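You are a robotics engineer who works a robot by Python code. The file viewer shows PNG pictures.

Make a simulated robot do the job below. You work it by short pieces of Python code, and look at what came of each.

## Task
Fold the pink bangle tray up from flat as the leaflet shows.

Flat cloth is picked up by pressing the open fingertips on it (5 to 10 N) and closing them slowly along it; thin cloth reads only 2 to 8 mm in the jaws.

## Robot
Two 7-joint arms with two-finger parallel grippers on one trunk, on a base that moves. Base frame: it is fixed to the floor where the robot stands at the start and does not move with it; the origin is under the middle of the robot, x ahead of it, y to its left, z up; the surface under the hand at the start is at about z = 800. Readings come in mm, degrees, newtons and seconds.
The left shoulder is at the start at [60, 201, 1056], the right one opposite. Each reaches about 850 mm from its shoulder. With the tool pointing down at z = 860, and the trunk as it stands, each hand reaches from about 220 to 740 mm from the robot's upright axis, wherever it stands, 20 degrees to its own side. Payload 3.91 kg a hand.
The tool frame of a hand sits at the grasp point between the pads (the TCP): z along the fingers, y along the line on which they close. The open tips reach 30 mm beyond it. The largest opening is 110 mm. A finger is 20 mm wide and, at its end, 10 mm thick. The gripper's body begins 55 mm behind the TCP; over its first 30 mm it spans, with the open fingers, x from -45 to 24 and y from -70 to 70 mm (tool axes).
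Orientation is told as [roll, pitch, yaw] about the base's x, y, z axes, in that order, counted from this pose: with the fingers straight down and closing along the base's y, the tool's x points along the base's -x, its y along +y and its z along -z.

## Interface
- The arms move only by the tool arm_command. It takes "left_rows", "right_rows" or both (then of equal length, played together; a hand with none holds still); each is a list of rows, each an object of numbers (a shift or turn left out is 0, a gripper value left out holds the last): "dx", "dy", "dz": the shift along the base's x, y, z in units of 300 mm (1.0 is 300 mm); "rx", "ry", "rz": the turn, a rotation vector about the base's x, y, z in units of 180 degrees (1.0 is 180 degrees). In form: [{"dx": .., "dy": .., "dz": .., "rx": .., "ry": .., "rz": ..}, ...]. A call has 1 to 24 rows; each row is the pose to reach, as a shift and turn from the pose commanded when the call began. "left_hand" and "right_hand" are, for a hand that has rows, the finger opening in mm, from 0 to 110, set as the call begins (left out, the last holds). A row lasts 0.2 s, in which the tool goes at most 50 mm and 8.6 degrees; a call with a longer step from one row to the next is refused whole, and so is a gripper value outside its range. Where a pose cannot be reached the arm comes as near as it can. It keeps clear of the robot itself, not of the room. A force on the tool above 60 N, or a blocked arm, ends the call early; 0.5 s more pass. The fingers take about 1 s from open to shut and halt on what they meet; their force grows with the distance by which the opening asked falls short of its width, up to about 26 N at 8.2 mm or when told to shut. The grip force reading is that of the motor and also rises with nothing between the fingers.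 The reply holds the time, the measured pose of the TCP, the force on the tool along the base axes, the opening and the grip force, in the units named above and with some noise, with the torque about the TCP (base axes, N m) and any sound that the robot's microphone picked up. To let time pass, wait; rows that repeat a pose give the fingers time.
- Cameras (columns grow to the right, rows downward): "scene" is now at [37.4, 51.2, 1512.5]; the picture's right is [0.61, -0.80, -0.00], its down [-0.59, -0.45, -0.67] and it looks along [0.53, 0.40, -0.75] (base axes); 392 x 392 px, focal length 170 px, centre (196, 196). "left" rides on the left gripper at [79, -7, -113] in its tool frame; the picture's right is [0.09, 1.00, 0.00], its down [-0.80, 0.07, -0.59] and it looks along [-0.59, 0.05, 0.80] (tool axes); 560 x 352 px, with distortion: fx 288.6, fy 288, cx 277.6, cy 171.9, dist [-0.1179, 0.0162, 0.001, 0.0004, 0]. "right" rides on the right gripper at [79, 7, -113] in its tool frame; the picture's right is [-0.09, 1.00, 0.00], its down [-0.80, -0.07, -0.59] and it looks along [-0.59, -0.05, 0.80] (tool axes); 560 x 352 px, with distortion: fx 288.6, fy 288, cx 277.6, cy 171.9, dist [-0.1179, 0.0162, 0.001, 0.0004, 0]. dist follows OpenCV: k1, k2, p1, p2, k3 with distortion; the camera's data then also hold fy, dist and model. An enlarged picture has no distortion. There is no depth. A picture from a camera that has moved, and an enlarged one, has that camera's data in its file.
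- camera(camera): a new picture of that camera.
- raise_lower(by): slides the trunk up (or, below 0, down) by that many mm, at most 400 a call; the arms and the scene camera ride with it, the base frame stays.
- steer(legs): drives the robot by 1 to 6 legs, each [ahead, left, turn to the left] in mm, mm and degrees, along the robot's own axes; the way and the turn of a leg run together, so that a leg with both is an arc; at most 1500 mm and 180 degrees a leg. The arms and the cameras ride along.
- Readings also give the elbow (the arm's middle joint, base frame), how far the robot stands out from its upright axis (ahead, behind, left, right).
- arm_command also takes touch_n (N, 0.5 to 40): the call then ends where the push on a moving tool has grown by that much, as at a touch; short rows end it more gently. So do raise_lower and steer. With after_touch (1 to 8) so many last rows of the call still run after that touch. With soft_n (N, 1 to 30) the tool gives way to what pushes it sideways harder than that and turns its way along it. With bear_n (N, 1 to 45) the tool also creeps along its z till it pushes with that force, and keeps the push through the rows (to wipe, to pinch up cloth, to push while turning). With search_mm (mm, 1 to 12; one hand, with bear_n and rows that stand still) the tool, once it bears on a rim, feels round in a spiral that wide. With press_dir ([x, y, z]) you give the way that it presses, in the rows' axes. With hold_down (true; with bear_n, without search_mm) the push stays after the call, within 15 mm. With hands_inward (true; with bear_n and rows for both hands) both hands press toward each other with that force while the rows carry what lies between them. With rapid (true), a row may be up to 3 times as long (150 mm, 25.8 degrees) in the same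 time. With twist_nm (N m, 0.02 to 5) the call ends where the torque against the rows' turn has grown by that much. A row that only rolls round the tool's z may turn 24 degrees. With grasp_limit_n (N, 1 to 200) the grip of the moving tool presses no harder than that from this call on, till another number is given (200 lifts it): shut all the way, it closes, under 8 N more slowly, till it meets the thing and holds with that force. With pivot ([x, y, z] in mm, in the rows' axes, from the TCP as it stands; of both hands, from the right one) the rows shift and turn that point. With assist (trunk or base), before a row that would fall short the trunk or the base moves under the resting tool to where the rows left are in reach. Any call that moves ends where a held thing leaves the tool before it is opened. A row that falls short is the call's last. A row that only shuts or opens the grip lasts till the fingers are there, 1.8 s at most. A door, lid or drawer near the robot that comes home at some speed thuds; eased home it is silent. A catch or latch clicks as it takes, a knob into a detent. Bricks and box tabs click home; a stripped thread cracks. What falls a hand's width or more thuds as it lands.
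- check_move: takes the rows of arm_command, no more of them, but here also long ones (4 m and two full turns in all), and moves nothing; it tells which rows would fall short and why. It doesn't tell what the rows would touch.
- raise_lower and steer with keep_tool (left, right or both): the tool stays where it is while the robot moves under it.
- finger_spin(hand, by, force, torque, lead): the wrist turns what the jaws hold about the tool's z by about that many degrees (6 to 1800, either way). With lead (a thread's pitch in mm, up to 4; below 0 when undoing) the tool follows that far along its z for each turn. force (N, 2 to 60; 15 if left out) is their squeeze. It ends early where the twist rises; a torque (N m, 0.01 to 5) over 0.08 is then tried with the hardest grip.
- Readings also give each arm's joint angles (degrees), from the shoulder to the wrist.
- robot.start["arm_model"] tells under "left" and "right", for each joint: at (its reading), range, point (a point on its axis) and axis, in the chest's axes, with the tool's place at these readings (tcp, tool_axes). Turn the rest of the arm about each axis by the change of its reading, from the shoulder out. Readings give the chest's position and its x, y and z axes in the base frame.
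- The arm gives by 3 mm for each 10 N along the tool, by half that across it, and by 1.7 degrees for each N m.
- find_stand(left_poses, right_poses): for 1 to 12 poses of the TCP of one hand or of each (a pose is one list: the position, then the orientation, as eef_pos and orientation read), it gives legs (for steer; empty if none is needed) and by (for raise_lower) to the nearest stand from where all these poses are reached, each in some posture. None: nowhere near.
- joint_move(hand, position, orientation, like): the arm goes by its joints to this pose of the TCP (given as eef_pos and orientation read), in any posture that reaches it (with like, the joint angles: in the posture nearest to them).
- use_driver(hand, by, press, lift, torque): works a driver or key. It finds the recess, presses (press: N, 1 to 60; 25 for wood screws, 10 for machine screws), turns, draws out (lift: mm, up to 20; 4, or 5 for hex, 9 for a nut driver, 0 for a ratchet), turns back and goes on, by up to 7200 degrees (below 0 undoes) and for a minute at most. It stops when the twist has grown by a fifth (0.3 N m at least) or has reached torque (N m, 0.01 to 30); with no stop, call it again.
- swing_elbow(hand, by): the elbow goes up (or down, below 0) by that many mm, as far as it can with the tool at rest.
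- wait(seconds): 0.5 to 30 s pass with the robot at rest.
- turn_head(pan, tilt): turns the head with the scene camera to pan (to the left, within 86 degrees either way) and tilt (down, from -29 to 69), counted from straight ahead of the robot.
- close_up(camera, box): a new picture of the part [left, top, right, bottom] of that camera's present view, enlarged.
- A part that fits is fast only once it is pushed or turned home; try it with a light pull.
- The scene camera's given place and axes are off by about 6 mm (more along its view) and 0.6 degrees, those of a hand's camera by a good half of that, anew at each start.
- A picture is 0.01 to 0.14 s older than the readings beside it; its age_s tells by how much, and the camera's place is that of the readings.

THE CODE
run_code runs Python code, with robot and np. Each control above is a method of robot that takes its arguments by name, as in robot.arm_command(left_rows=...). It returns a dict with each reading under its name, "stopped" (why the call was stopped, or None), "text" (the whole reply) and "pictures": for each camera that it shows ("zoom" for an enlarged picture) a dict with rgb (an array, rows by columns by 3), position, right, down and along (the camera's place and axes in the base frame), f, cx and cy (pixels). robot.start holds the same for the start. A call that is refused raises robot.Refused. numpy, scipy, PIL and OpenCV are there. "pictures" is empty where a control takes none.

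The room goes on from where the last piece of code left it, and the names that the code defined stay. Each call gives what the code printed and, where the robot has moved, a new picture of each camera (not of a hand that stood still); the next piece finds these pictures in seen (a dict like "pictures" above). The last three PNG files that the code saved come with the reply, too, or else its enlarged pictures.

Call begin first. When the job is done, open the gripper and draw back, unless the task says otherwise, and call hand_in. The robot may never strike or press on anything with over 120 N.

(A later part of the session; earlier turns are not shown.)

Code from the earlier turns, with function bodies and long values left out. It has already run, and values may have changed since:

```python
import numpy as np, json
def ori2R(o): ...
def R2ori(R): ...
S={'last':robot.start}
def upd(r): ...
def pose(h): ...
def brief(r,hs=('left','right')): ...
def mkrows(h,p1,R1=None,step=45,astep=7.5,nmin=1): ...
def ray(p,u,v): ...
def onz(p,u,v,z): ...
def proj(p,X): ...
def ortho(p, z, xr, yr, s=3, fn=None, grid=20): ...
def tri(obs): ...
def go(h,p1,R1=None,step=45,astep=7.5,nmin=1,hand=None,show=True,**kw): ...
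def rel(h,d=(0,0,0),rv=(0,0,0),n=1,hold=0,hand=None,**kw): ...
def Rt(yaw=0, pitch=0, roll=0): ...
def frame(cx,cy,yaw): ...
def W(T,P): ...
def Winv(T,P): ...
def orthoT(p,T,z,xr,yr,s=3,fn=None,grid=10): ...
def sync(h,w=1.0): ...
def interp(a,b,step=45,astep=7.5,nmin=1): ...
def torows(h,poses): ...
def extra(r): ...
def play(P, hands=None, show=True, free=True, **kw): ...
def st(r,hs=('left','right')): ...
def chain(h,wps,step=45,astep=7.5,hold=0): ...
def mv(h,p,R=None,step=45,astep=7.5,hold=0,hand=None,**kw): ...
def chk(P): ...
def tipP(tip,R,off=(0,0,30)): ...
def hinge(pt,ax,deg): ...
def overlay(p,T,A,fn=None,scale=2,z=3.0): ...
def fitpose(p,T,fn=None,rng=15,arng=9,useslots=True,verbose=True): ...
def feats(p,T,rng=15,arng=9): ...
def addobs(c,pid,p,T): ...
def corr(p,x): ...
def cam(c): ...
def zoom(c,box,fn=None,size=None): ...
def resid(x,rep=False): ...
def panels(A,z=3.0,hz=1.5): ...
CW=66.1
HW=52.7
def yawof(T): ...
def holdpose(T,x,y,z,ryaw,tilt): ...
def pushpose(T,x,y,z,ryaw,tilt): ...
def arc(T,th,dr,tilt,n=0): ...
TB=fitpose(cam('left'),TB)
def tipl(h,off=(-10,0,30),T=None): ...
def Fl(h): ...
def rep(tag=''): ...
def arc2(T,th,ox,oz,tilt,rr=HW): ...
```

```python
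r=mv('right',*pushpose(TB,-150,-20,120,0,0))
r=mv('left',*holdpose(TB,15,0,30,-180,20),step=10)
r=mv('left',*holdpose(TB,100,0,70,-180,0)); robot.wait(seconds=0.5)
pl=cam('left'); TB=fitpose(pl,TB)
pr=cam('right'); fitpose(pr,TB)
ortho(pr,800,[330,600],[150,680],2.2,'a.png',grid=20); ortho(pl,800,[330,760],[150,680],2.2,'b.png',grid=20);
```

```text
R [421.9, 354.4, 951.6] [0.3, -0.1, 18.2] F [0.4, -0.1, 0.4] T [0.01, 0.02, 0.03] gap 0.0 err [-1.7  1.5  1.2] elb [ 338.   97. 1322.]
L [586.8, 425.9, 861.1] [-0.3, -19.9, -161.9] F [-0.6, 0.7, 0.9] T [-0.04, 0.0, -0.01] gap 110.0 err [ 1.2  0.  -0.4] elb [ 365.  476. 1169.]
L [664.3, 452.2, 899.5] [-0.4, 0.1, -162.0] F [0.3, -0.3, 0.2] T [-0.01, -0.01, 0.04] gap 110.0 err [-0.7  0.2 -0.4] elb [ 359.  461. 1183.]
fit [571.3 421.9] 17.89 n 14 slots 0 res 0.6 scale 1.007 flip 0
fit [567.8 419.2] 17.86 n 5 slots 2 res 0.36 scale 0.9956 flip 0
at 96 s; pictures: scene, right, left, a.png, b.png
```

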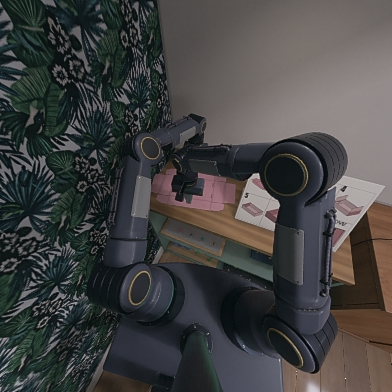

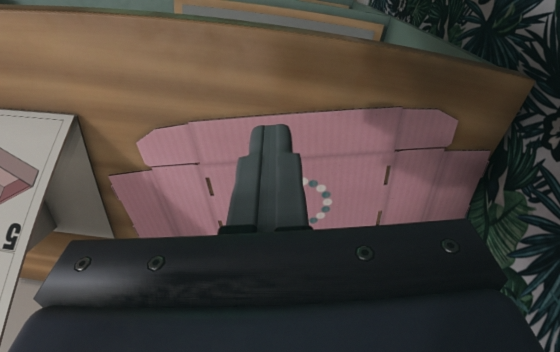

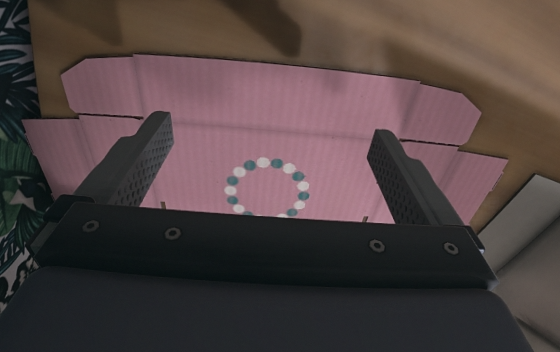

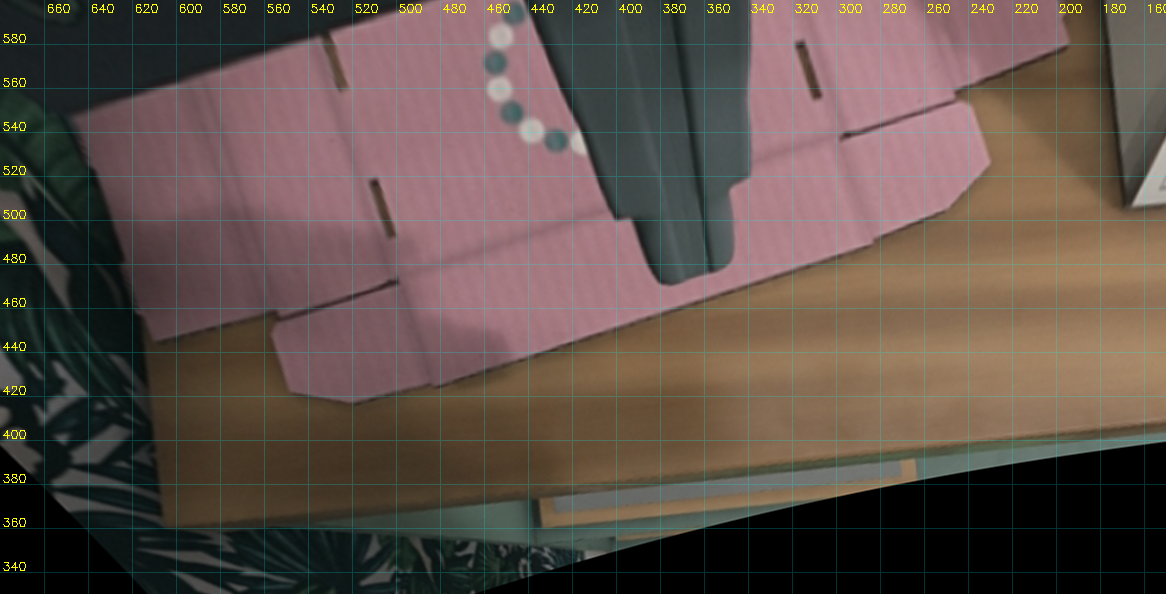

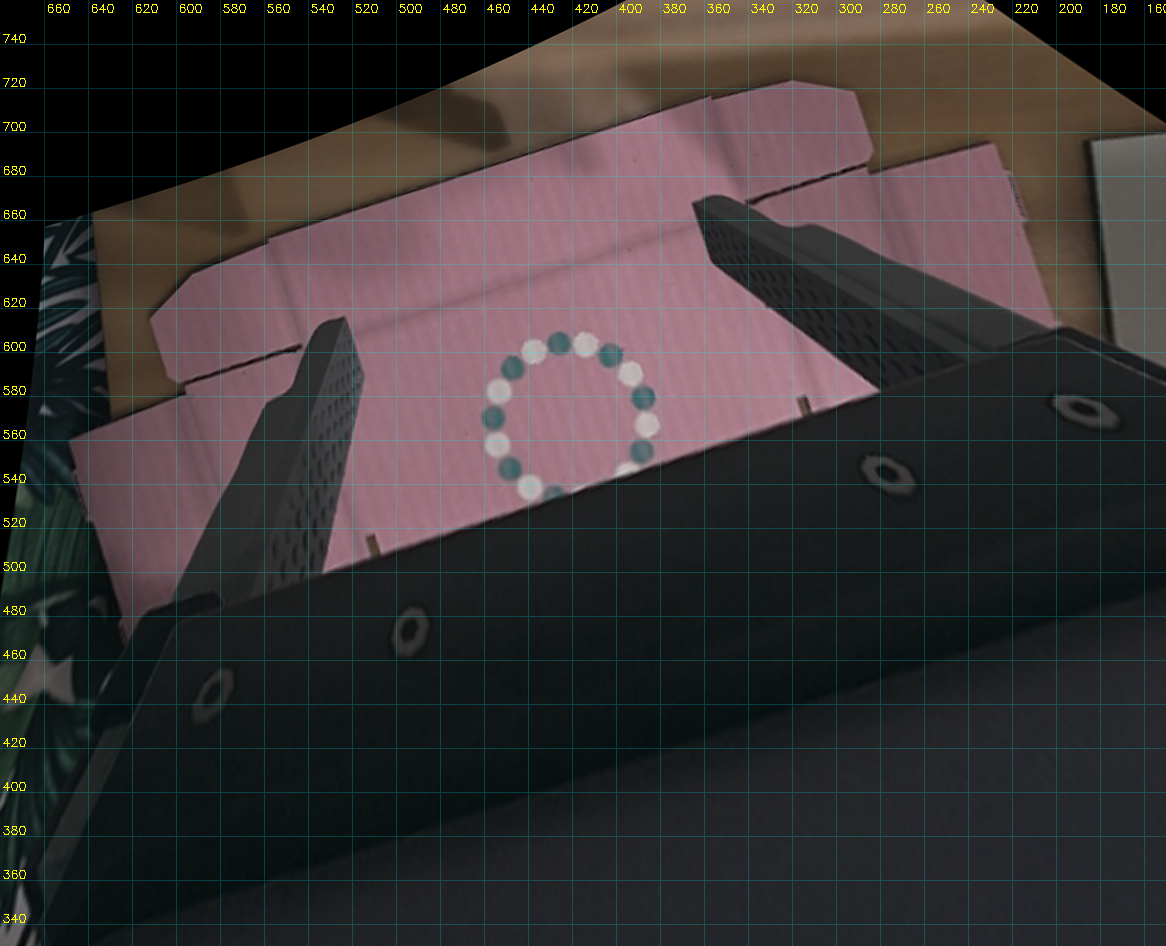

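```python
def shelf_x(y): return 360+(606-y)*0.1075
TB=frame(570,420.5,17.9)
r=mv('right',[400,230,1000],Rt(25,0))
r=mv('left',*pushpose(TB,127,0,20,-180,0))
r=mv('left',*pushpose(TB,127,0,0,-180,0),step=5,hold=2,free=False); rep()
c=np.array([570,420.5]); yw=17.9; P=[pushpose(TB,123,0,0,-180,0),pushpose(TB,118.8,0,0,-180,0)]
for i in range(19):
    yw=max(8,yw-0.75); a=np.radians(yw-4); c=c-5*np.array([np.cos(a),np.sin(a)])
    P.append(pushpose(frame(*c,yw),118.8,0,0,-180,0))
print(c,yw,chk({'left':P}))
r=play({'left':P+[P[-1]]*2},free=False)
T=frame(*c,yw)
r=mv('left',*pushpose(T,124,0,8,-180,0),step=5)
r=mv('left',*holdpose(T,50,0,70,-180,10)); robot.wait(seconds=0.5)
pl=cam('left'); TB=fitpose(pl,T,rng=25); overlay(pl,TB,{},'a.png'); fitpose(cam('right'),TB)
```

```text
R [398.7, 229.7, 1002.2] [0.0, 0.0, 25.1] F [0.6, -0.3, 0.1] T [0.0, -0.01, 0.02] gap 0.0 err [-1.  -0.2  1.7] elb [ 300.  -18. 1372.]
L [702.4, 460.9, 849.0] [-0.4, 0.0, -162.0] F [0.3, 0.0, -0.1] T [0.01, -0.01, -0.01] gap 110.0 err [ 1.5 -1.3 -0.8] elb [ 393.  439. 1110.]
L [701.5, 461.2, 830.6] [0.1, 0.0, -162.1] F [0.1, -0.2, 2.5] T [-0.15, 0.01, -0.06] gap 110.0 err [ 1.1 -1.4  0.6] elb [ 394.  438. 1095.]
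 tipR [-212.1 -127.6  172.2] FR [-0.5  0.3 -0.2] | tipL [147.6  -1.7   0.6] FL [ 0.  -0.2  2.5]
[475.889 408.643] 8 every row is in reach
L [605.3, 425.2, 830.5] [0.0, 0.2, -172.1] F [1.1, 0.1, 2.1] T [0.07, -0.01, -0.02] gap 110.0 err [ 1.9 -1.4  0.5] elb [ 340.  485. 1199.]
L [609.0, 426.2, 836.6] [0.1, 0.1, -172.1] F [-0.4, 0.9, -0.5] T [-0.03, 0.02, -0.01] gap 110.0 err [ 0.3 -0.8 -1. ] elb [ 342.  486. 1198.]
L [519.9, 416.1, 901.5] [0.0, -9.6, -172.2] F [0.3, -0.5, -0.8] T [-0.01, -0.01, -0.01] gap 110.0 err [-0.7  0.9  0.2] elb [ 293.  494. 1262.]
fit [476.6 408. ] 7.78 n 19 slots 2 res 0.53 scale 0.999 flip 0
fit [474.3 407.1] 7.86 n 9 slots 2 res 0.5 scale 1.0017 flip 0
at 107 s; pictures: scene, right, left, a.png
```

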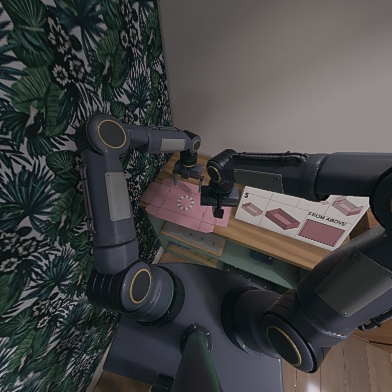

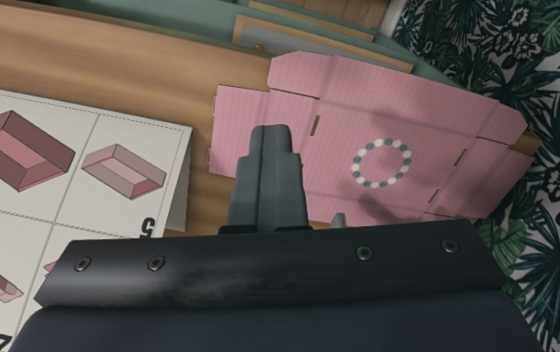

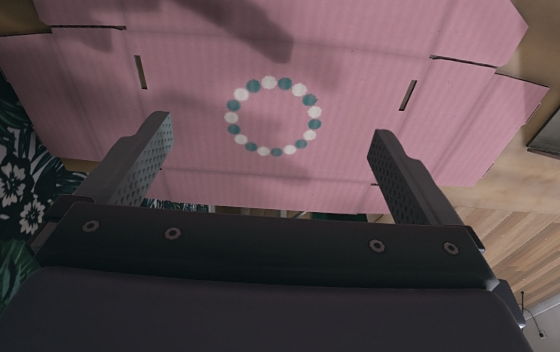

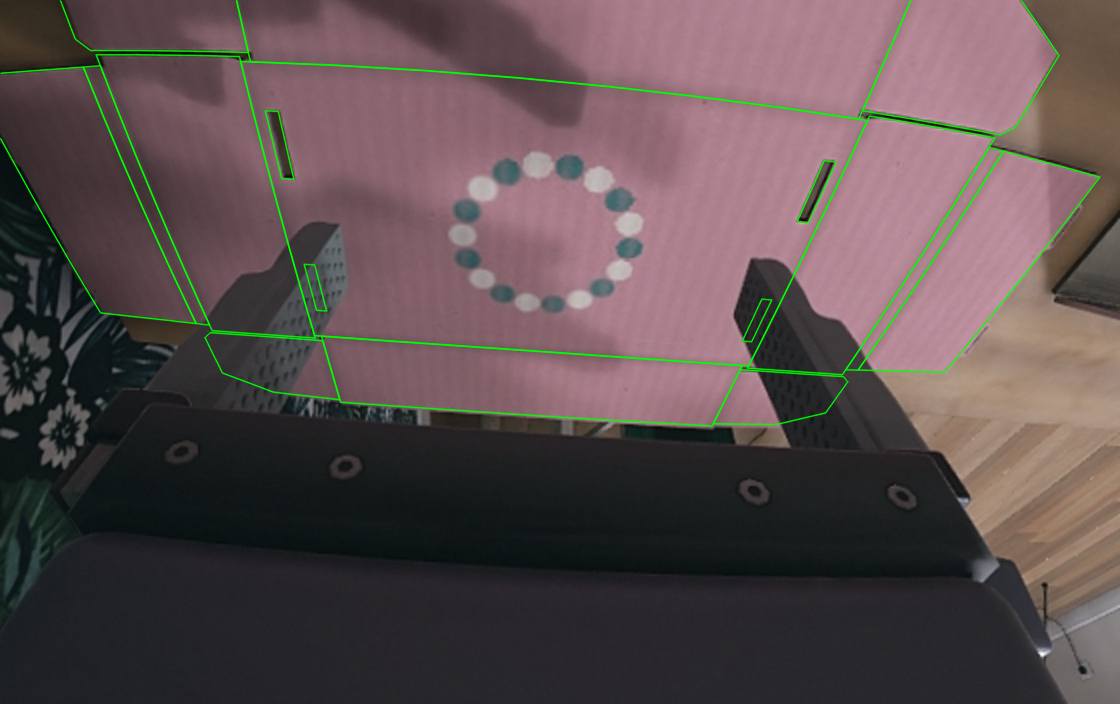

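```python
TB=frame(475.7,407.7,7.8)
r=mv('left',*holdpose(TB,15,0,12,-180,20))
r=mv('left',*holdpose(TB,15,0,-3,-180,20),step=3,hold=2,free=False)
TI=30
def wallpath(T,th,y=0,s=16,tilt=TI,rc=40):
    t=np.radians(th); ti=np.radians(tilt)
    if th<=90-tilt:
        ex,ez=-(CW+HW*np.cos(t)+1.5*np.sin(t)),1.5+HW*np.sin(t)-1.5*np.cos(t)
        return pushpose(T,ex+s*np.sin(ti),y,ez-s*np.cos(ti),0,tilt)
    rr=min(rc,HW-s+(th-(90-tilt))*0.15)
    return pushpose(T,-(CW+rr*np.cos(t)+1.5*np.sin(t)),y,1.5+rr*np.sin(t)-1.5*np.cos(t),0,tilt)
wps=[pushpose(TB,-135,-60,110,0,15),pushpose(TB,-135,0,30,0,TI),pushpose(TB,-125,0,-14,0,TI)]
P=chain('right',wps,step=30)
print(chk({'right':P}), chk({'right':wps+[wallpath(TB,t) for t in range(0,140,15)]}))
```

```text
L [493.3, 408.3, 843.7] [-0.1, -20.1, -172.2] F [0.1, -0.9, 1.0] T [-0.03, 0.0, 0.01] gap 110.0 err [ 1.4 -1.2  0.1] elb [ 322.  497. 1224.]
L [492.9, 409.0, 833.7] [0.1, -20.0, -172.2] F [-1.4, -1.9, 15.4] T [-0.04, 0.05, 0.01] gap 110.0 err [ 1.5 -0.9  5.1] elb [ 324.  497. 1215.]
right hand would fall short: row 10, 11 (row 10: the arm would meet the robot's body; short by 17.0 mm and 0.0 degrees; the last pose is in reach with the trunk moved by -50.0 mm; with assist the robot looks for a place from which the rows are in reach) right hand would fall short: row 3, 4, 5, 6 (row 3: the arm would meet the robot's body; short by 40.0 mm and 0.0 degrees; another posture of the arm reaches the last pose; with assist the robot looks for a place from which the rows are in reach)
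at 109 s; pictures: scene, left
```

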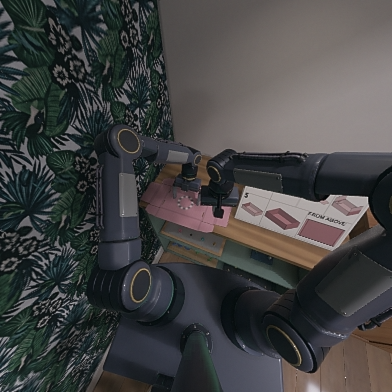

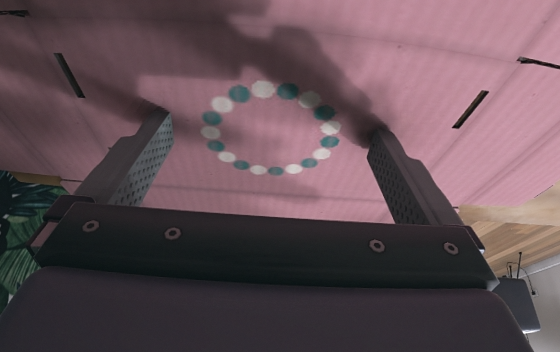

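```python
r=mv('left',*holdpose(TB,15,0,70,-180,20),step=20)
r=upd(robot.steer(legs=[[-70,0,0]],keep_tool='both')); print(r['text'])
sync('left');sync('right')
robot.wait(seconds=0.5)
T=fitpose(cam('left'),TB); fitpose(cam('right'),TB)
P=chain('right',wps,step=30)
print(chk({'right':P}), chk({'right':wps+[wallpath(TB,t) for t in range(0,140,15)]}))
```

```text
L [490.3, 408.5, 901.6] [0.0, -19.9, -172.2] F [-0.3, -0.5, -0.1] T [0.02, 0.03, -0.02] gap 110.0 err [-0.8 -1.  -0. ] elb [ 297.  495. 1252.]
t: 113.0
left_eef_pos: [490.6, 410.6, 901.0]
left_orientation: [-0.1, -19.9, -172.0]
left_ft_force: [0.2, 0.3, 0.4]
left_ft_torque: [0.0, 0.0, 0.01]
left_finger_gap: 110.0
left_gripper_force: 0.0
left_joint angles: [1.1, 60.4, 17.1, 60.5, -32.3, 87.4, -164.6]
left_elbow: [269.8, 459.7, 1211.9]
right_eef_pos: [398.7, 230.1, 1002.2]
right_orientation: [0.0, 0.0, 25.2]
right_ft_force: [0.6, -0.7, -0.1]
right_ft_torque: [0.0, -0.02, -0.03]
right_finger_gap: 0.0
right_gripper_force: 13.2
right_joint angles: [-35.5, 34.9, -0.3, 96.5, -18.5, 61.6, 36.9]
right_elbow: [263.8, -13.4, 1354.9]
trunk travel left (down, up): [-500.0, 90.0]
robot x, y, heading: [5.8, 112.3, 16.0]
stands out: [690.0, 287.0, 341.0, 298.0]
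chest position: [5.4, 110.9, 1056.2]
chest axes: [[0.9603, 0.2789, -0.0023], [-0.2789, 0.9603, -0.0004], [0.0021, 0.001, 1.0]]
head pan, tilt: [12.1, 55.0]
fit [474.8 408.5] 7.9 n 20 slots 3 res 0.57 scale 0.9946 flip 0
fit [474.  407.2] 8.11 n 8 slots 1 res 0.4 scale 1.0038 flip 0
every row is in reach every row is in reach
at 114 s; pictures: scene, left
```

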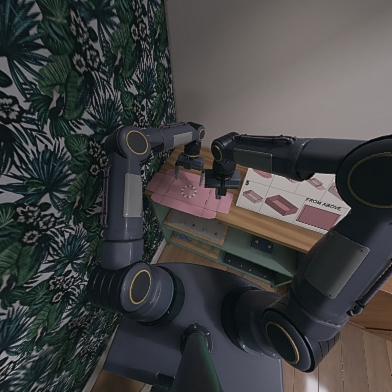

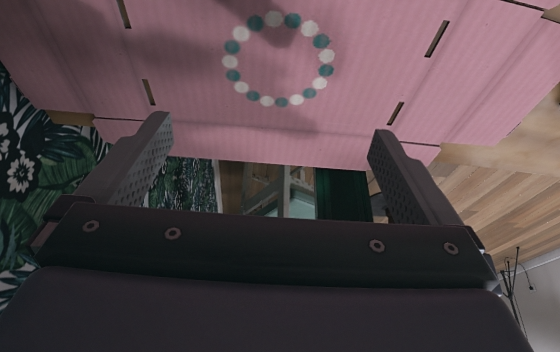

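```python
TB=frame(474.6,407.9,7.9)
r=mv('left',*holdpose(TB,15,0,12,-180,20))
r=mv('left',*holdpose(TB,15,0,-3,-180,20),step=3,hold=2,free=False)
wps=[pushpose(TB,-135,-60,110,0,15),pushpose(TB,-135,0,30,0,TI)]
r=play({'right':chain('right',wps,step=30,hold=2)})
r=mv('right',*pushpose(TB,-122,0,-14,0,TI),step=10,hold=2); rep()
overlay(cam('right'),TB,{},'a.png');
```

```text
L [490.4, 409.9, 842.7] [-0.1, -20.0, -172.0] F [-0.4, 1.1, 0.1] T [-0.01, 0.0, 0.03] gap 110.0 err [ 0.1 -0.1 -0.7] elb [ 281.  462. 1185.]
L [489.5, 409.8, 834.3] [0.0, -20.0, -172.1] F [-3.9, -0.4, 14.1] T [-0.03, 0.11, 0.0] gap 110.0 err [-0.8 -0.3  5.7] elb [ 286.  462. 1175.]
R [315.0, 384.9, 849.9] [-0.3, -30.1, 8.2] F [0.3, 0.2, 0.1] T [0.02, 0.0, 0.0] gap 0.0 err [-1.8 -0.9 -0.8] elb [ 142.  192. 1273.]
R [329.4, 386.6, 808.1] [0.1, -29.9, 7.9] F [0.4, -0.1, -0.2] T [0.01, 0.03, -0.06] gap 0.0 err [-0.7 -1.   0.8] elb [ 145.  214. 1241.]
 tipR [-123.1   -1.1  -12.9] FR [ 0.4 -0.2 -0.2] | tipL [14.3 -0.2  2.7] FL [-3.4 -1.2 14.1]
at 120 s; pictures: scene, right, left, a.png
```

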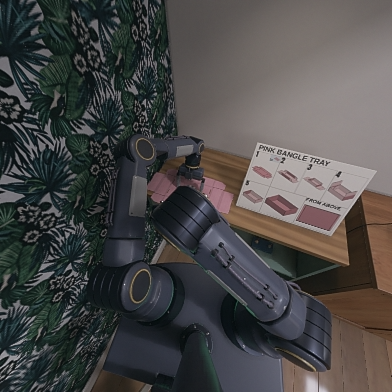

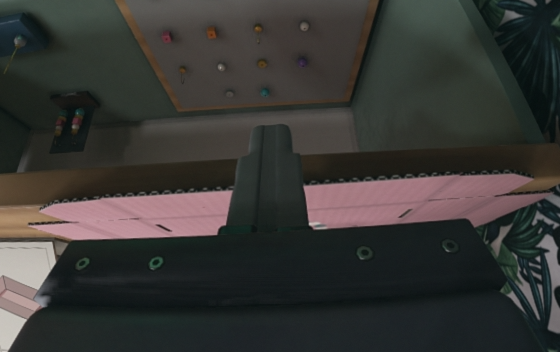

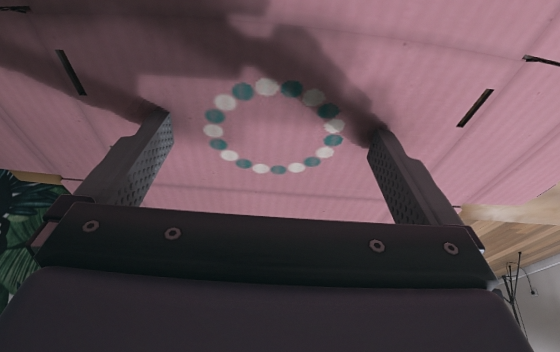

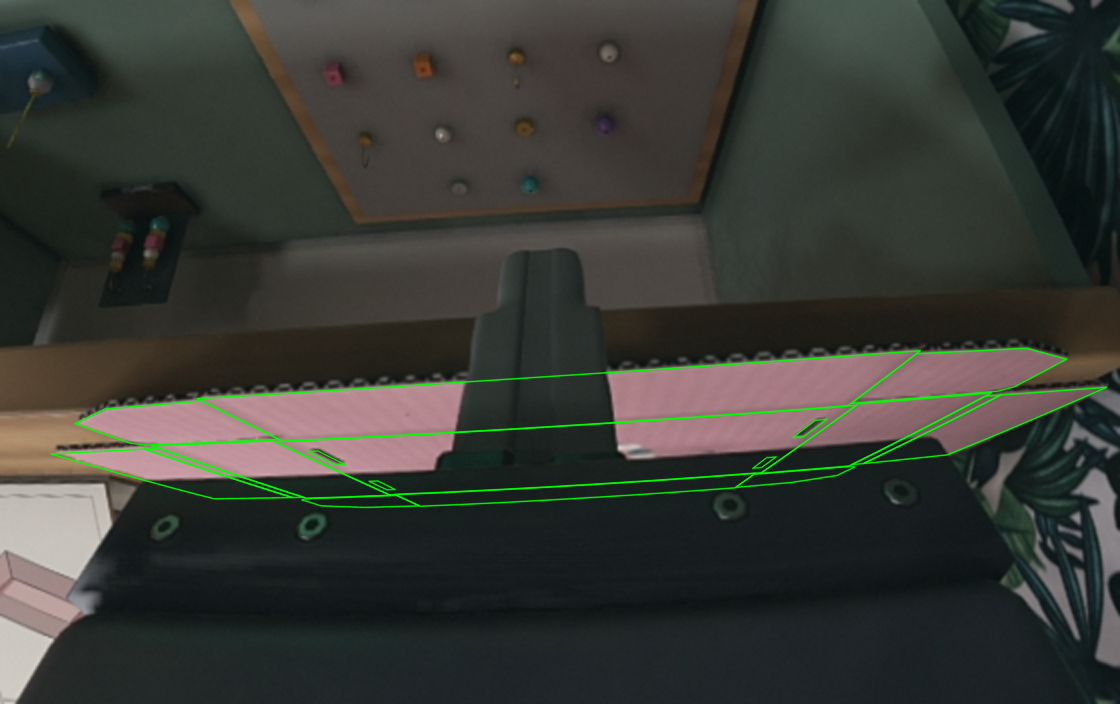

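```python
r=play({'right':chain('right',[wallpath(TB,0)],step=4,hold=2)},free=False,show=False); rep(0)
for a,b in((0,10),(10,20),(20,35),(35,50),(50,70),(70,90)):
    r=play({'right':[wallpath(TB,t) for t in np.linspace(a,b,4)[1:]]+[wallpath(TB,b)]*3},free=False,show=False); rep(b)
    if np.linalg.norm(Fl('right'))>15: break
overlay(cam('right'),TB,{'wm':b},'a.png');overlay(cam('left'),TB,{'wm':b},'b.png');
```

```text
0 tipR [-110.5    1.5  -15.5] FR [-0.5 -0.4  0.7] | tipL [14.3 -0.2  2.7] FL [-3.6 -0.1 14.2]
10 tipR [-110.9    2.4   -6.7] FR [-2.1  1.  -1.9] | tipL [14.3 -0.1  2.7] FL [-3.8  0.3 13.6]
20 tipR [-108.9    2.     1.7] FR [-3.6  0.7 -4.5] | tipL [16.4 -0.3  2.3] FL [-0.2 -1.  13.7]
35 tipR [-104.3    2.3   14.3] FR [-5.9 -0.8 -3.3] | tipL [15.8  1.2  2.8] FL [ 1.6 -1.  13.1]
50 tipR [-95.2   1.8  26. ] FR [-6.1  0.6 -0.1] | tipL [16.3  1.3  2.4] FL [ 2.6  0.  12.1]
70 tipR [-81.9   2.2  35.2] FR [-4.9  0.1 -2.9] | tipL [16.3  1.4  2.4] FL [ 3.1  1.  12.7]
90 tipR [-70.    1.3  40. ] FR [-6.3 -0.7 -0.3] | tipL [16.3  1.4  2.4] FL [ 3.9 -1.  12.6]
at 129 s; pictures: scene, right, a.png, b.png
```

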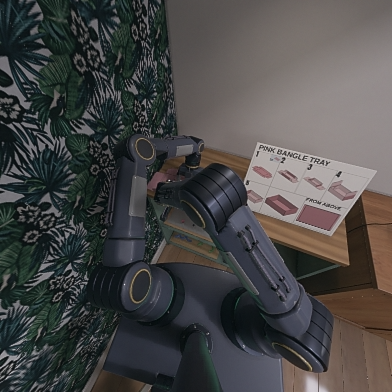

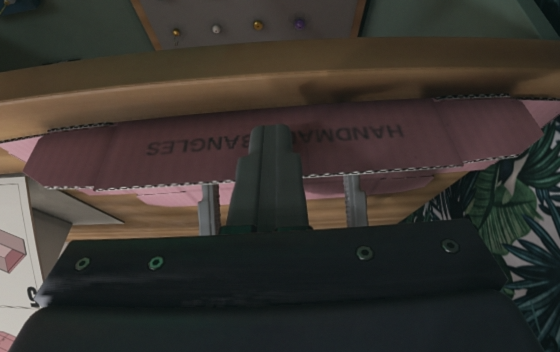

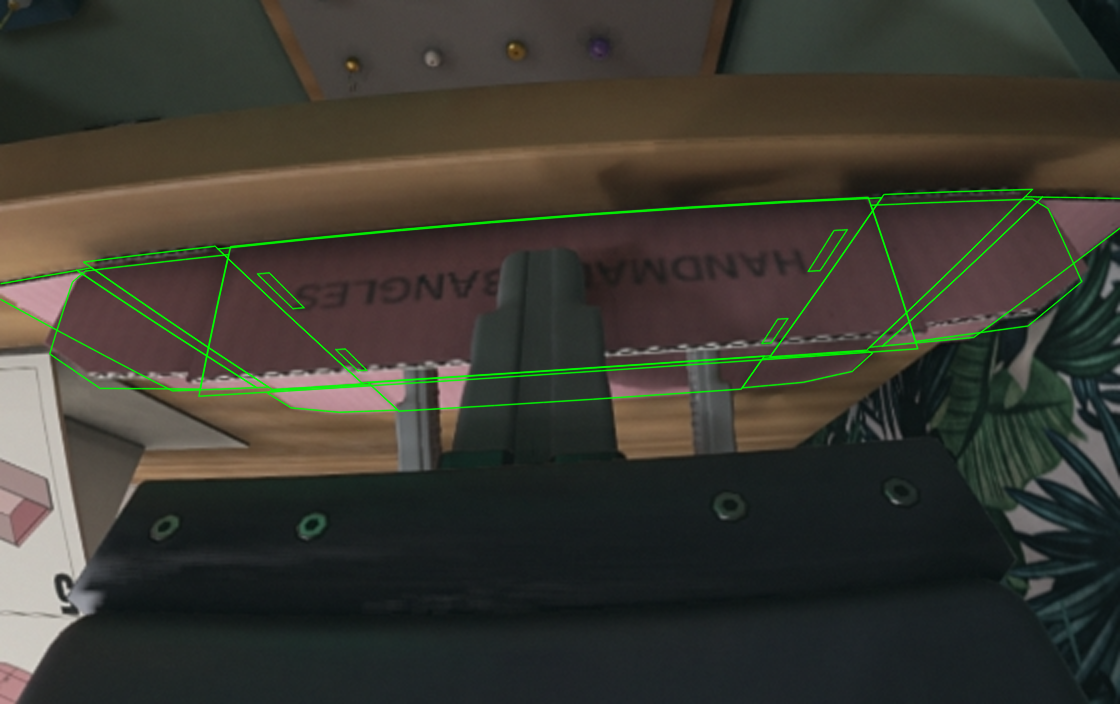

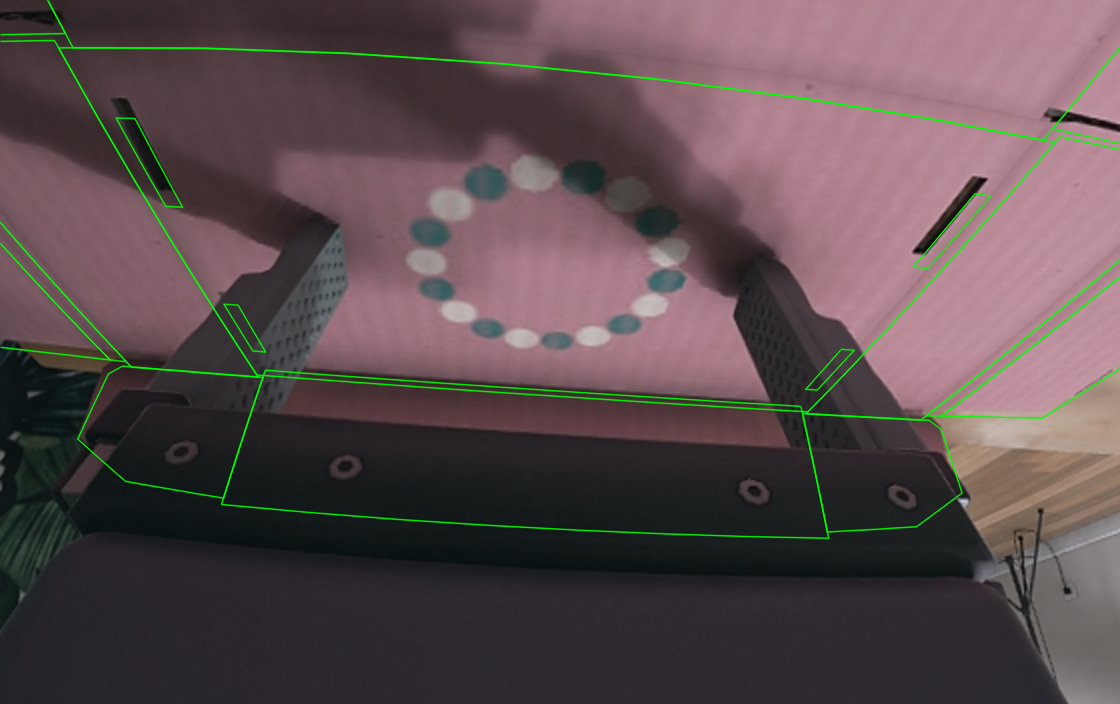

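```python
for xx in (-73,-79,-85,-91,-100):
    r=mv('right',*pushpose(TB,xx,0,38,0,TI),step=3,hold=3,free=False,show=False); rep(xx)
r=mv('right',*pushpose(TB,-125,0,110,0,15),hold=2)
pr=cam('right'); T=fitpose(cam('left'),TB); fitpose(pr,TB)
overlay(pr,T,{'wm':55},'a.png');
```

```text
-73 tipR [-73.4   1.9  35.4] FR [-3.6 -0.7 -1.3] | tipL [16.3  1.3  2.3] FL [ 3.2 -0.  13.7]
-79 tipR [-80.2   1.   36.4] FR [-2.  -0.  -1.1] | tipL [16.3  1.3  2.3] FL [ 2.6  0.  13. ]
-85 tipR [-85.    2.5  38.3] FR [-1.8  1.2 -1.1] | tipL [16.3  1.3  2.3] FL [ 2.1  0.2 12.6]
-91 tipR [-90.1   2.   36.5] FR [-0.4  0.3  0.8] | tipL [16.3  1.3  2.3] FL [ 3.1  0.3 12.1]
-100 tipR [-98.6   2.1  37.7] FR [ 0.3  0.3 -0.9] | tipL [16.2  1.2  2.3] FL [ 2.6  0.7 12.4]
>> ['right hand out of reach, approached as far as the arm can: row 2 (row 2: the arm would meet the other arm; short by 38.0 mm and 7.0 degrees)']
R [341.5, 390.9, 898.4] [-0.1, -22.7, 8.0] F [0.8, -0.5, -0.4] T [0.05, 0.02, 0.02] gap 0.0 err [0. 0. 0.] elb [ 200.  156. 1297.]
fit [479.5 410.6] 7.92 n 16 slots 2 res 1.1 scale 0.9815 flip 0
fit [473.8 407.6] 8.35 n 3 slots 2 res 1.5 scale 0.9838 flip 0
at 136 s; pictures: scene, right, a.png
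```

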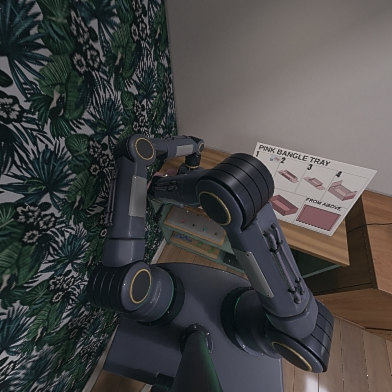

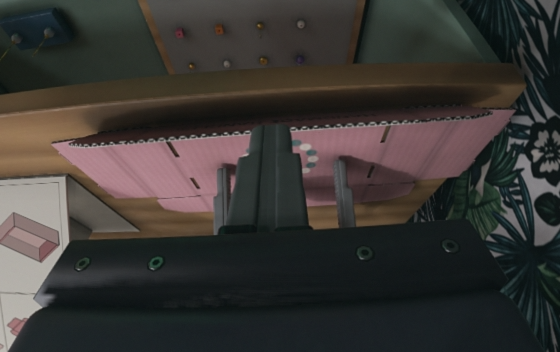

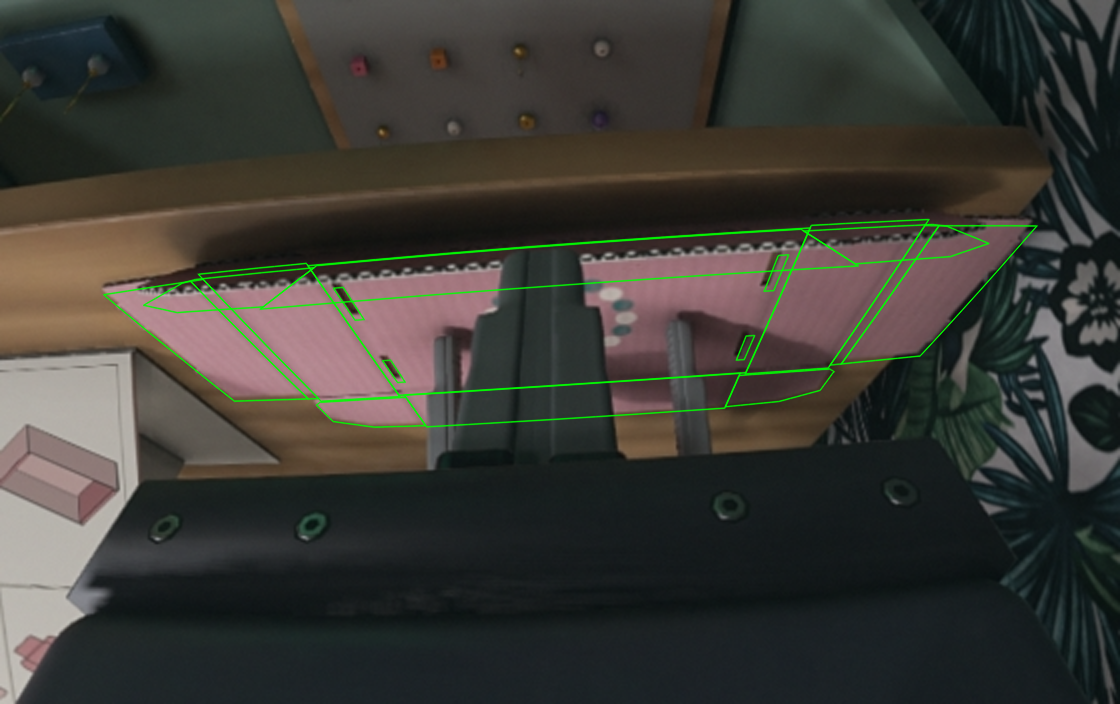

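```python
r=mv('left',*holdpose(TB,15,0,-6,-180,20),step=3,hold=1,free=False)
TB=frame(477,408.8,8.0)
P=chain('right',[pushpose(TB,-120,0,38,0,TI),wallpath(TB,45)],step=15)
print(chk({'right':P+[wallpath(TB,t) for t in range(60,150,10)]}))
r=play({'right':P},show=False)
for a,b in((45,70),(70,90),(90,110),(110,125),(125,137)):
    r=play({'right':[wallpath(TB,t,rc=42) for t in np.linspace(a,b,4)[1:]]+[wallpath(TB,b,rc=42)]*3},free=False,show=False); rep(b)
    if np.linalg.norm(Fl('right'))>15: break
overlay(cam('right'),TB,{'wm':b-8},'a.png',z=0);
```

```text
L [491.0, 411.5, 833.9] [0.0, -19.5, -172.1] F [1.5, 2.2, 18.9] T [-0.01, -0.04, -0.06] gap 110.0 err [0.7 1.4 8.3] elb [ 275.  516. 1122.]
every row is in reach
70 tipR [-79.6   0.1  37.9] FR [-2.9  0.1 -0.5] | tipL [13.7  0.8  2.3] FL [ 0.   0.9 19.3]
90 tipR [-69.9   0.7  42.1] FR [-3.8  0.3 -0.7] | tipL [13.7  0.8  2.3] FL [ 0.7  0.9 20. ]
110 tipR [-55.3  -1.   41. ] FR [-4.7  0.2  1. ] | tipL [13.7  0.8  2.3] FL [ 1.7 -0.  18.8]
125 tipR [-45.3  -0.7  38.1] FR [-5.2 -2.   3. ] | tipL [13.8  0.8  2.3] FL [ 1.1  1.5 20.2]
137 tipR [-37.7   0.8  33.2] FR [-5.1 -2.3  3.2] | tipL [13.8  0.8  2.3] FL [ 1.2  1.2 19.5]
at 145 s; pictures: scene, right, a.png
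```

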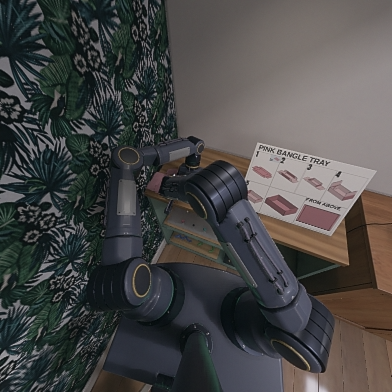

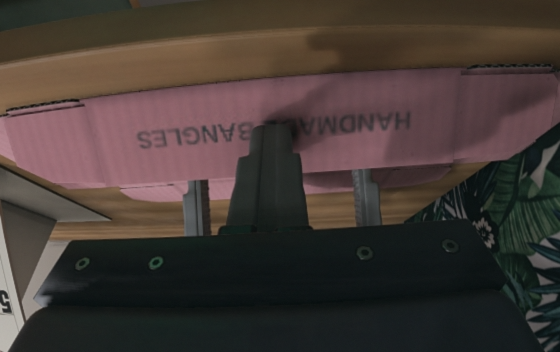

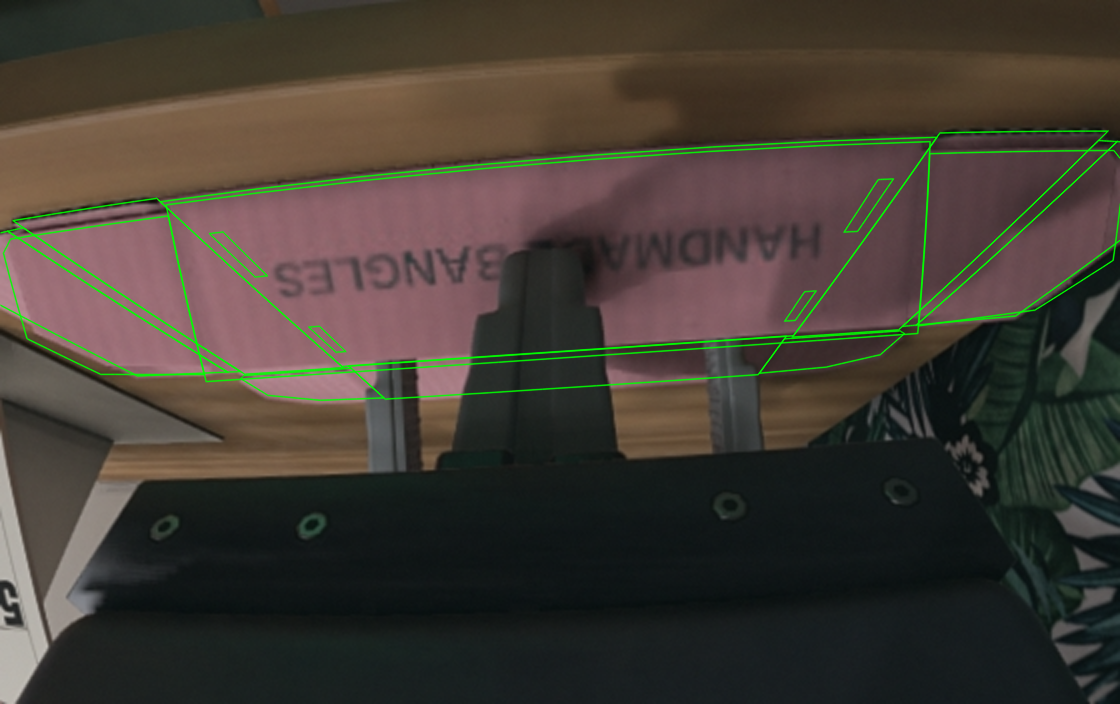

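```python
r=play({'right':[wallpath(TB,t,rc=42) for t in (130,120,110,100,90,80,70)]},free=False,show=False); rep()
r=mv('right',*pushpose(TB,-125,-20,50,0,25),hold=2)
pr=cam('right'); overlay(pr,TB,{'wm':90},'a.png',z=0)
r=mv('left',*holdpose(TB,15,0,30,-180,20),step=10,hold=2)
pl=cam('left'); T=fitpose(pl,TB)
```

```text
tipR [-81.5  -0.2  37. ] FR [ 0.1 -0.8 -0.5] | tipL [13.8  0.8  2.3] FL [-0.   1.4 20.1]
R [334.2, 368.0, 872.6] [0.1, -25.1, 7.9] F [-0.8, 0.5, 0.1] T [0.01, -0.04, 0.01] gap 0.0 err [-0.2 -0.4 -0.3] elb [ 183.  162. 1300.]
L [492.0, 412.2, 862.7] [0.1, -20.0, -172.0] F [0.3, -0.4, 0.1] T [-0.01, 0.02, 0.0] gap 110.0 err [-0.5  0.9  0.8] elb [ 272.  511. 1138.]
fit [479.5 409.5] 7.86 n 15 slots 2 res 0.89 scale 0.9857 flip 0
at 149 s; pictures: scene, right, left, a.png
```

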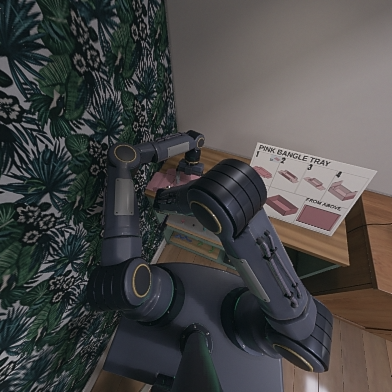

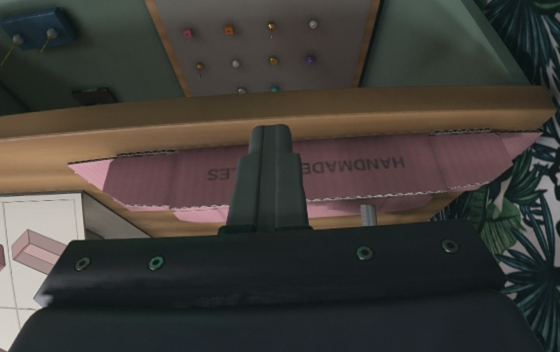

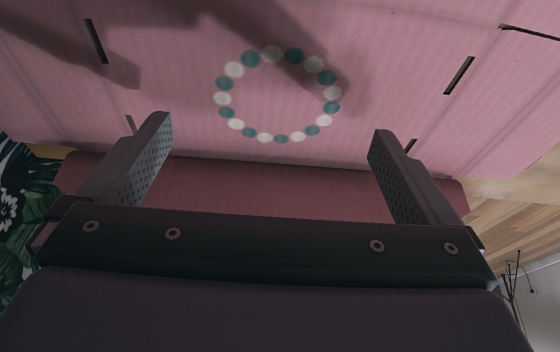

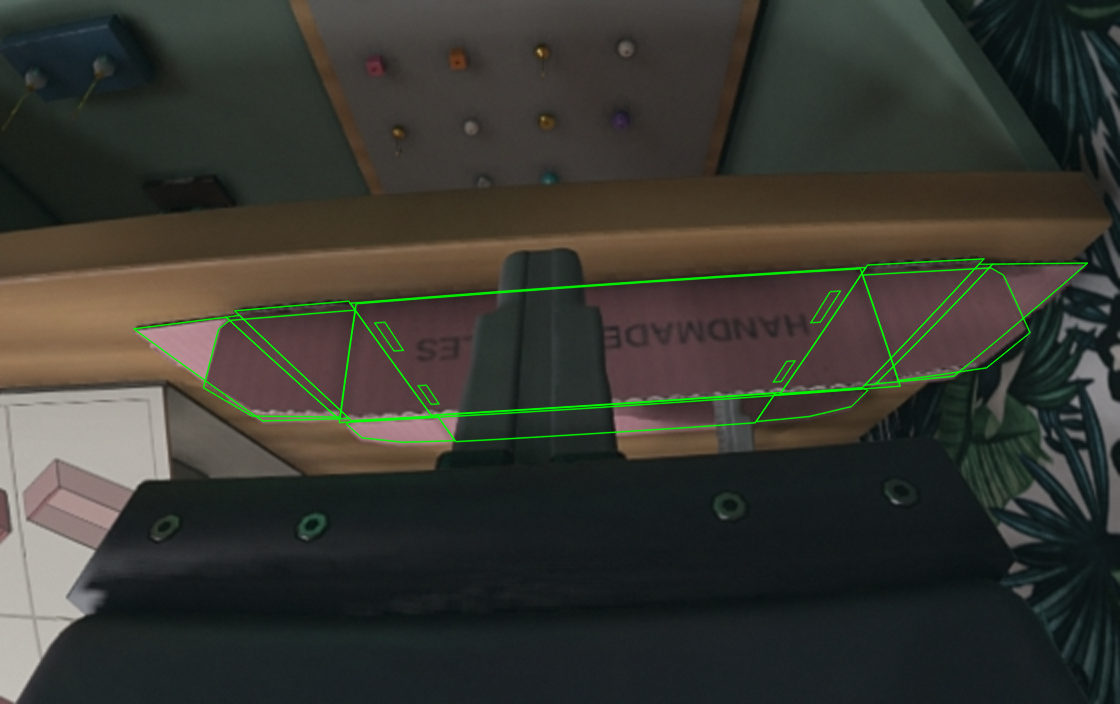

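```python
TB=frame(478,409,7.9)
r=mv('right',[300,300,900],Rt(20,-20))
PARKL=([380,470,1120],Rt(-90,0))
P=chain('left',[holdpose(TB,15,0,110,-180,10),([440,460,1060],Rt(-130,0)),PARKL])
print(chk({'left':P}))
r=mv('right',[330,180,950],Rt(40,0))
r=play({'left':P}); print(r['stands out'],r['left_joint angles'])
```

```text
R [299.2, 301.0, 901.5] [0.0, -19.8, 20.1] F [0.1, 0.3, 0.4] T [0.01, 0.0, 0.01] gap 0.0 err [-0.6  0.8  1.1] elb [ 194.   95. 1342.]
every row is in reach
R [327.6, 178.6, 949.1] [0.2, 0.0, 39.9] F [0.4, 0.0, -0.4] T [0.02, 0.02, -0.03] gap 0.0 err [-1.8 -1.1 -0.7] elb [ 262.  -48. 1362.]
L [380.1, 469.4, 1120.1] [0.1, -0.1, -90.0] F [-1.0, 0.2, 0.4] T [0.02, 0.01, -0.01] gap 110.0 err [ 0.1 -0.5  0.1] elb [  67.  505. 1332.]
[532.0, 287.0, 440.0, 300.0] [26.3, 21.6, 47.0, 83.9, -34.4, 88.8, -83.6]
at 155 s; pictures: scene, right, left
```

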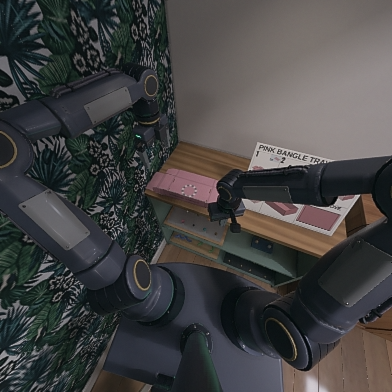

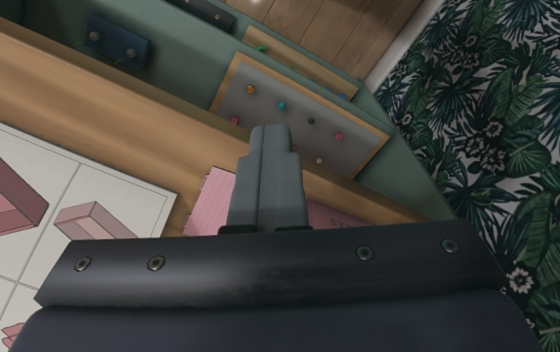

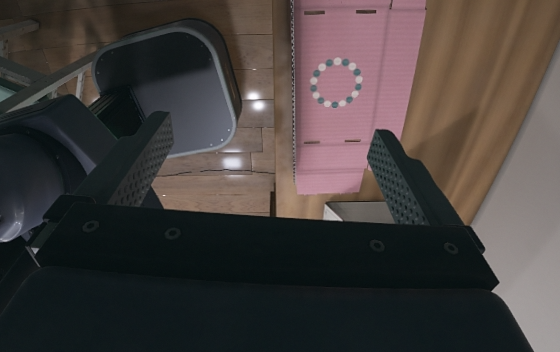

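```python
PARKR=([370,110,1080],Rt(70,0))
r=mv('right',*PARKR)
r=mv('left',W(TB,[-66,70,190]),Rt(yawof(TB)-90),hand=60,hold=2); print(r['stands out'])
pl=cam('left'); TB=fitpose(pl,TB); fitpose(cam('right'),TB)
overlay(pl,TB,{'wm':90},'a.png')
orthoT(zoom('left',[200,0,400,125]),TB,54,[-110,-20],[-20,170],5,'b.png');
```

```text
R [369.8, 109.7, 1079.3] [0.2, 0.0, 69.7] F [-0.1, -0.4, -0.2] T [0.0, 0.03, -0.02] gap 0.0 err [-0.1 -0.2 -0.5] elb [ 204. -140. 1375.]
L [402.9, 466.8, 990.5] [-0.3, -0.1, -82.2] F [-0.3, 0.7, -0.4] T [-0.01, 0.03, -0.02] gap 59.4 err [-0.1 -1.8  0.4] elb [ 114.  532. 1295.]
[542.0, 287.0, 454.0, 369.0]
fit [477.7 407.6] 7.8 n 13 slots 3 res 0.47 scale 1.0018 flip 0
few features 1
at 158 s; pictures: scene, right, left, a.png, b.png
```

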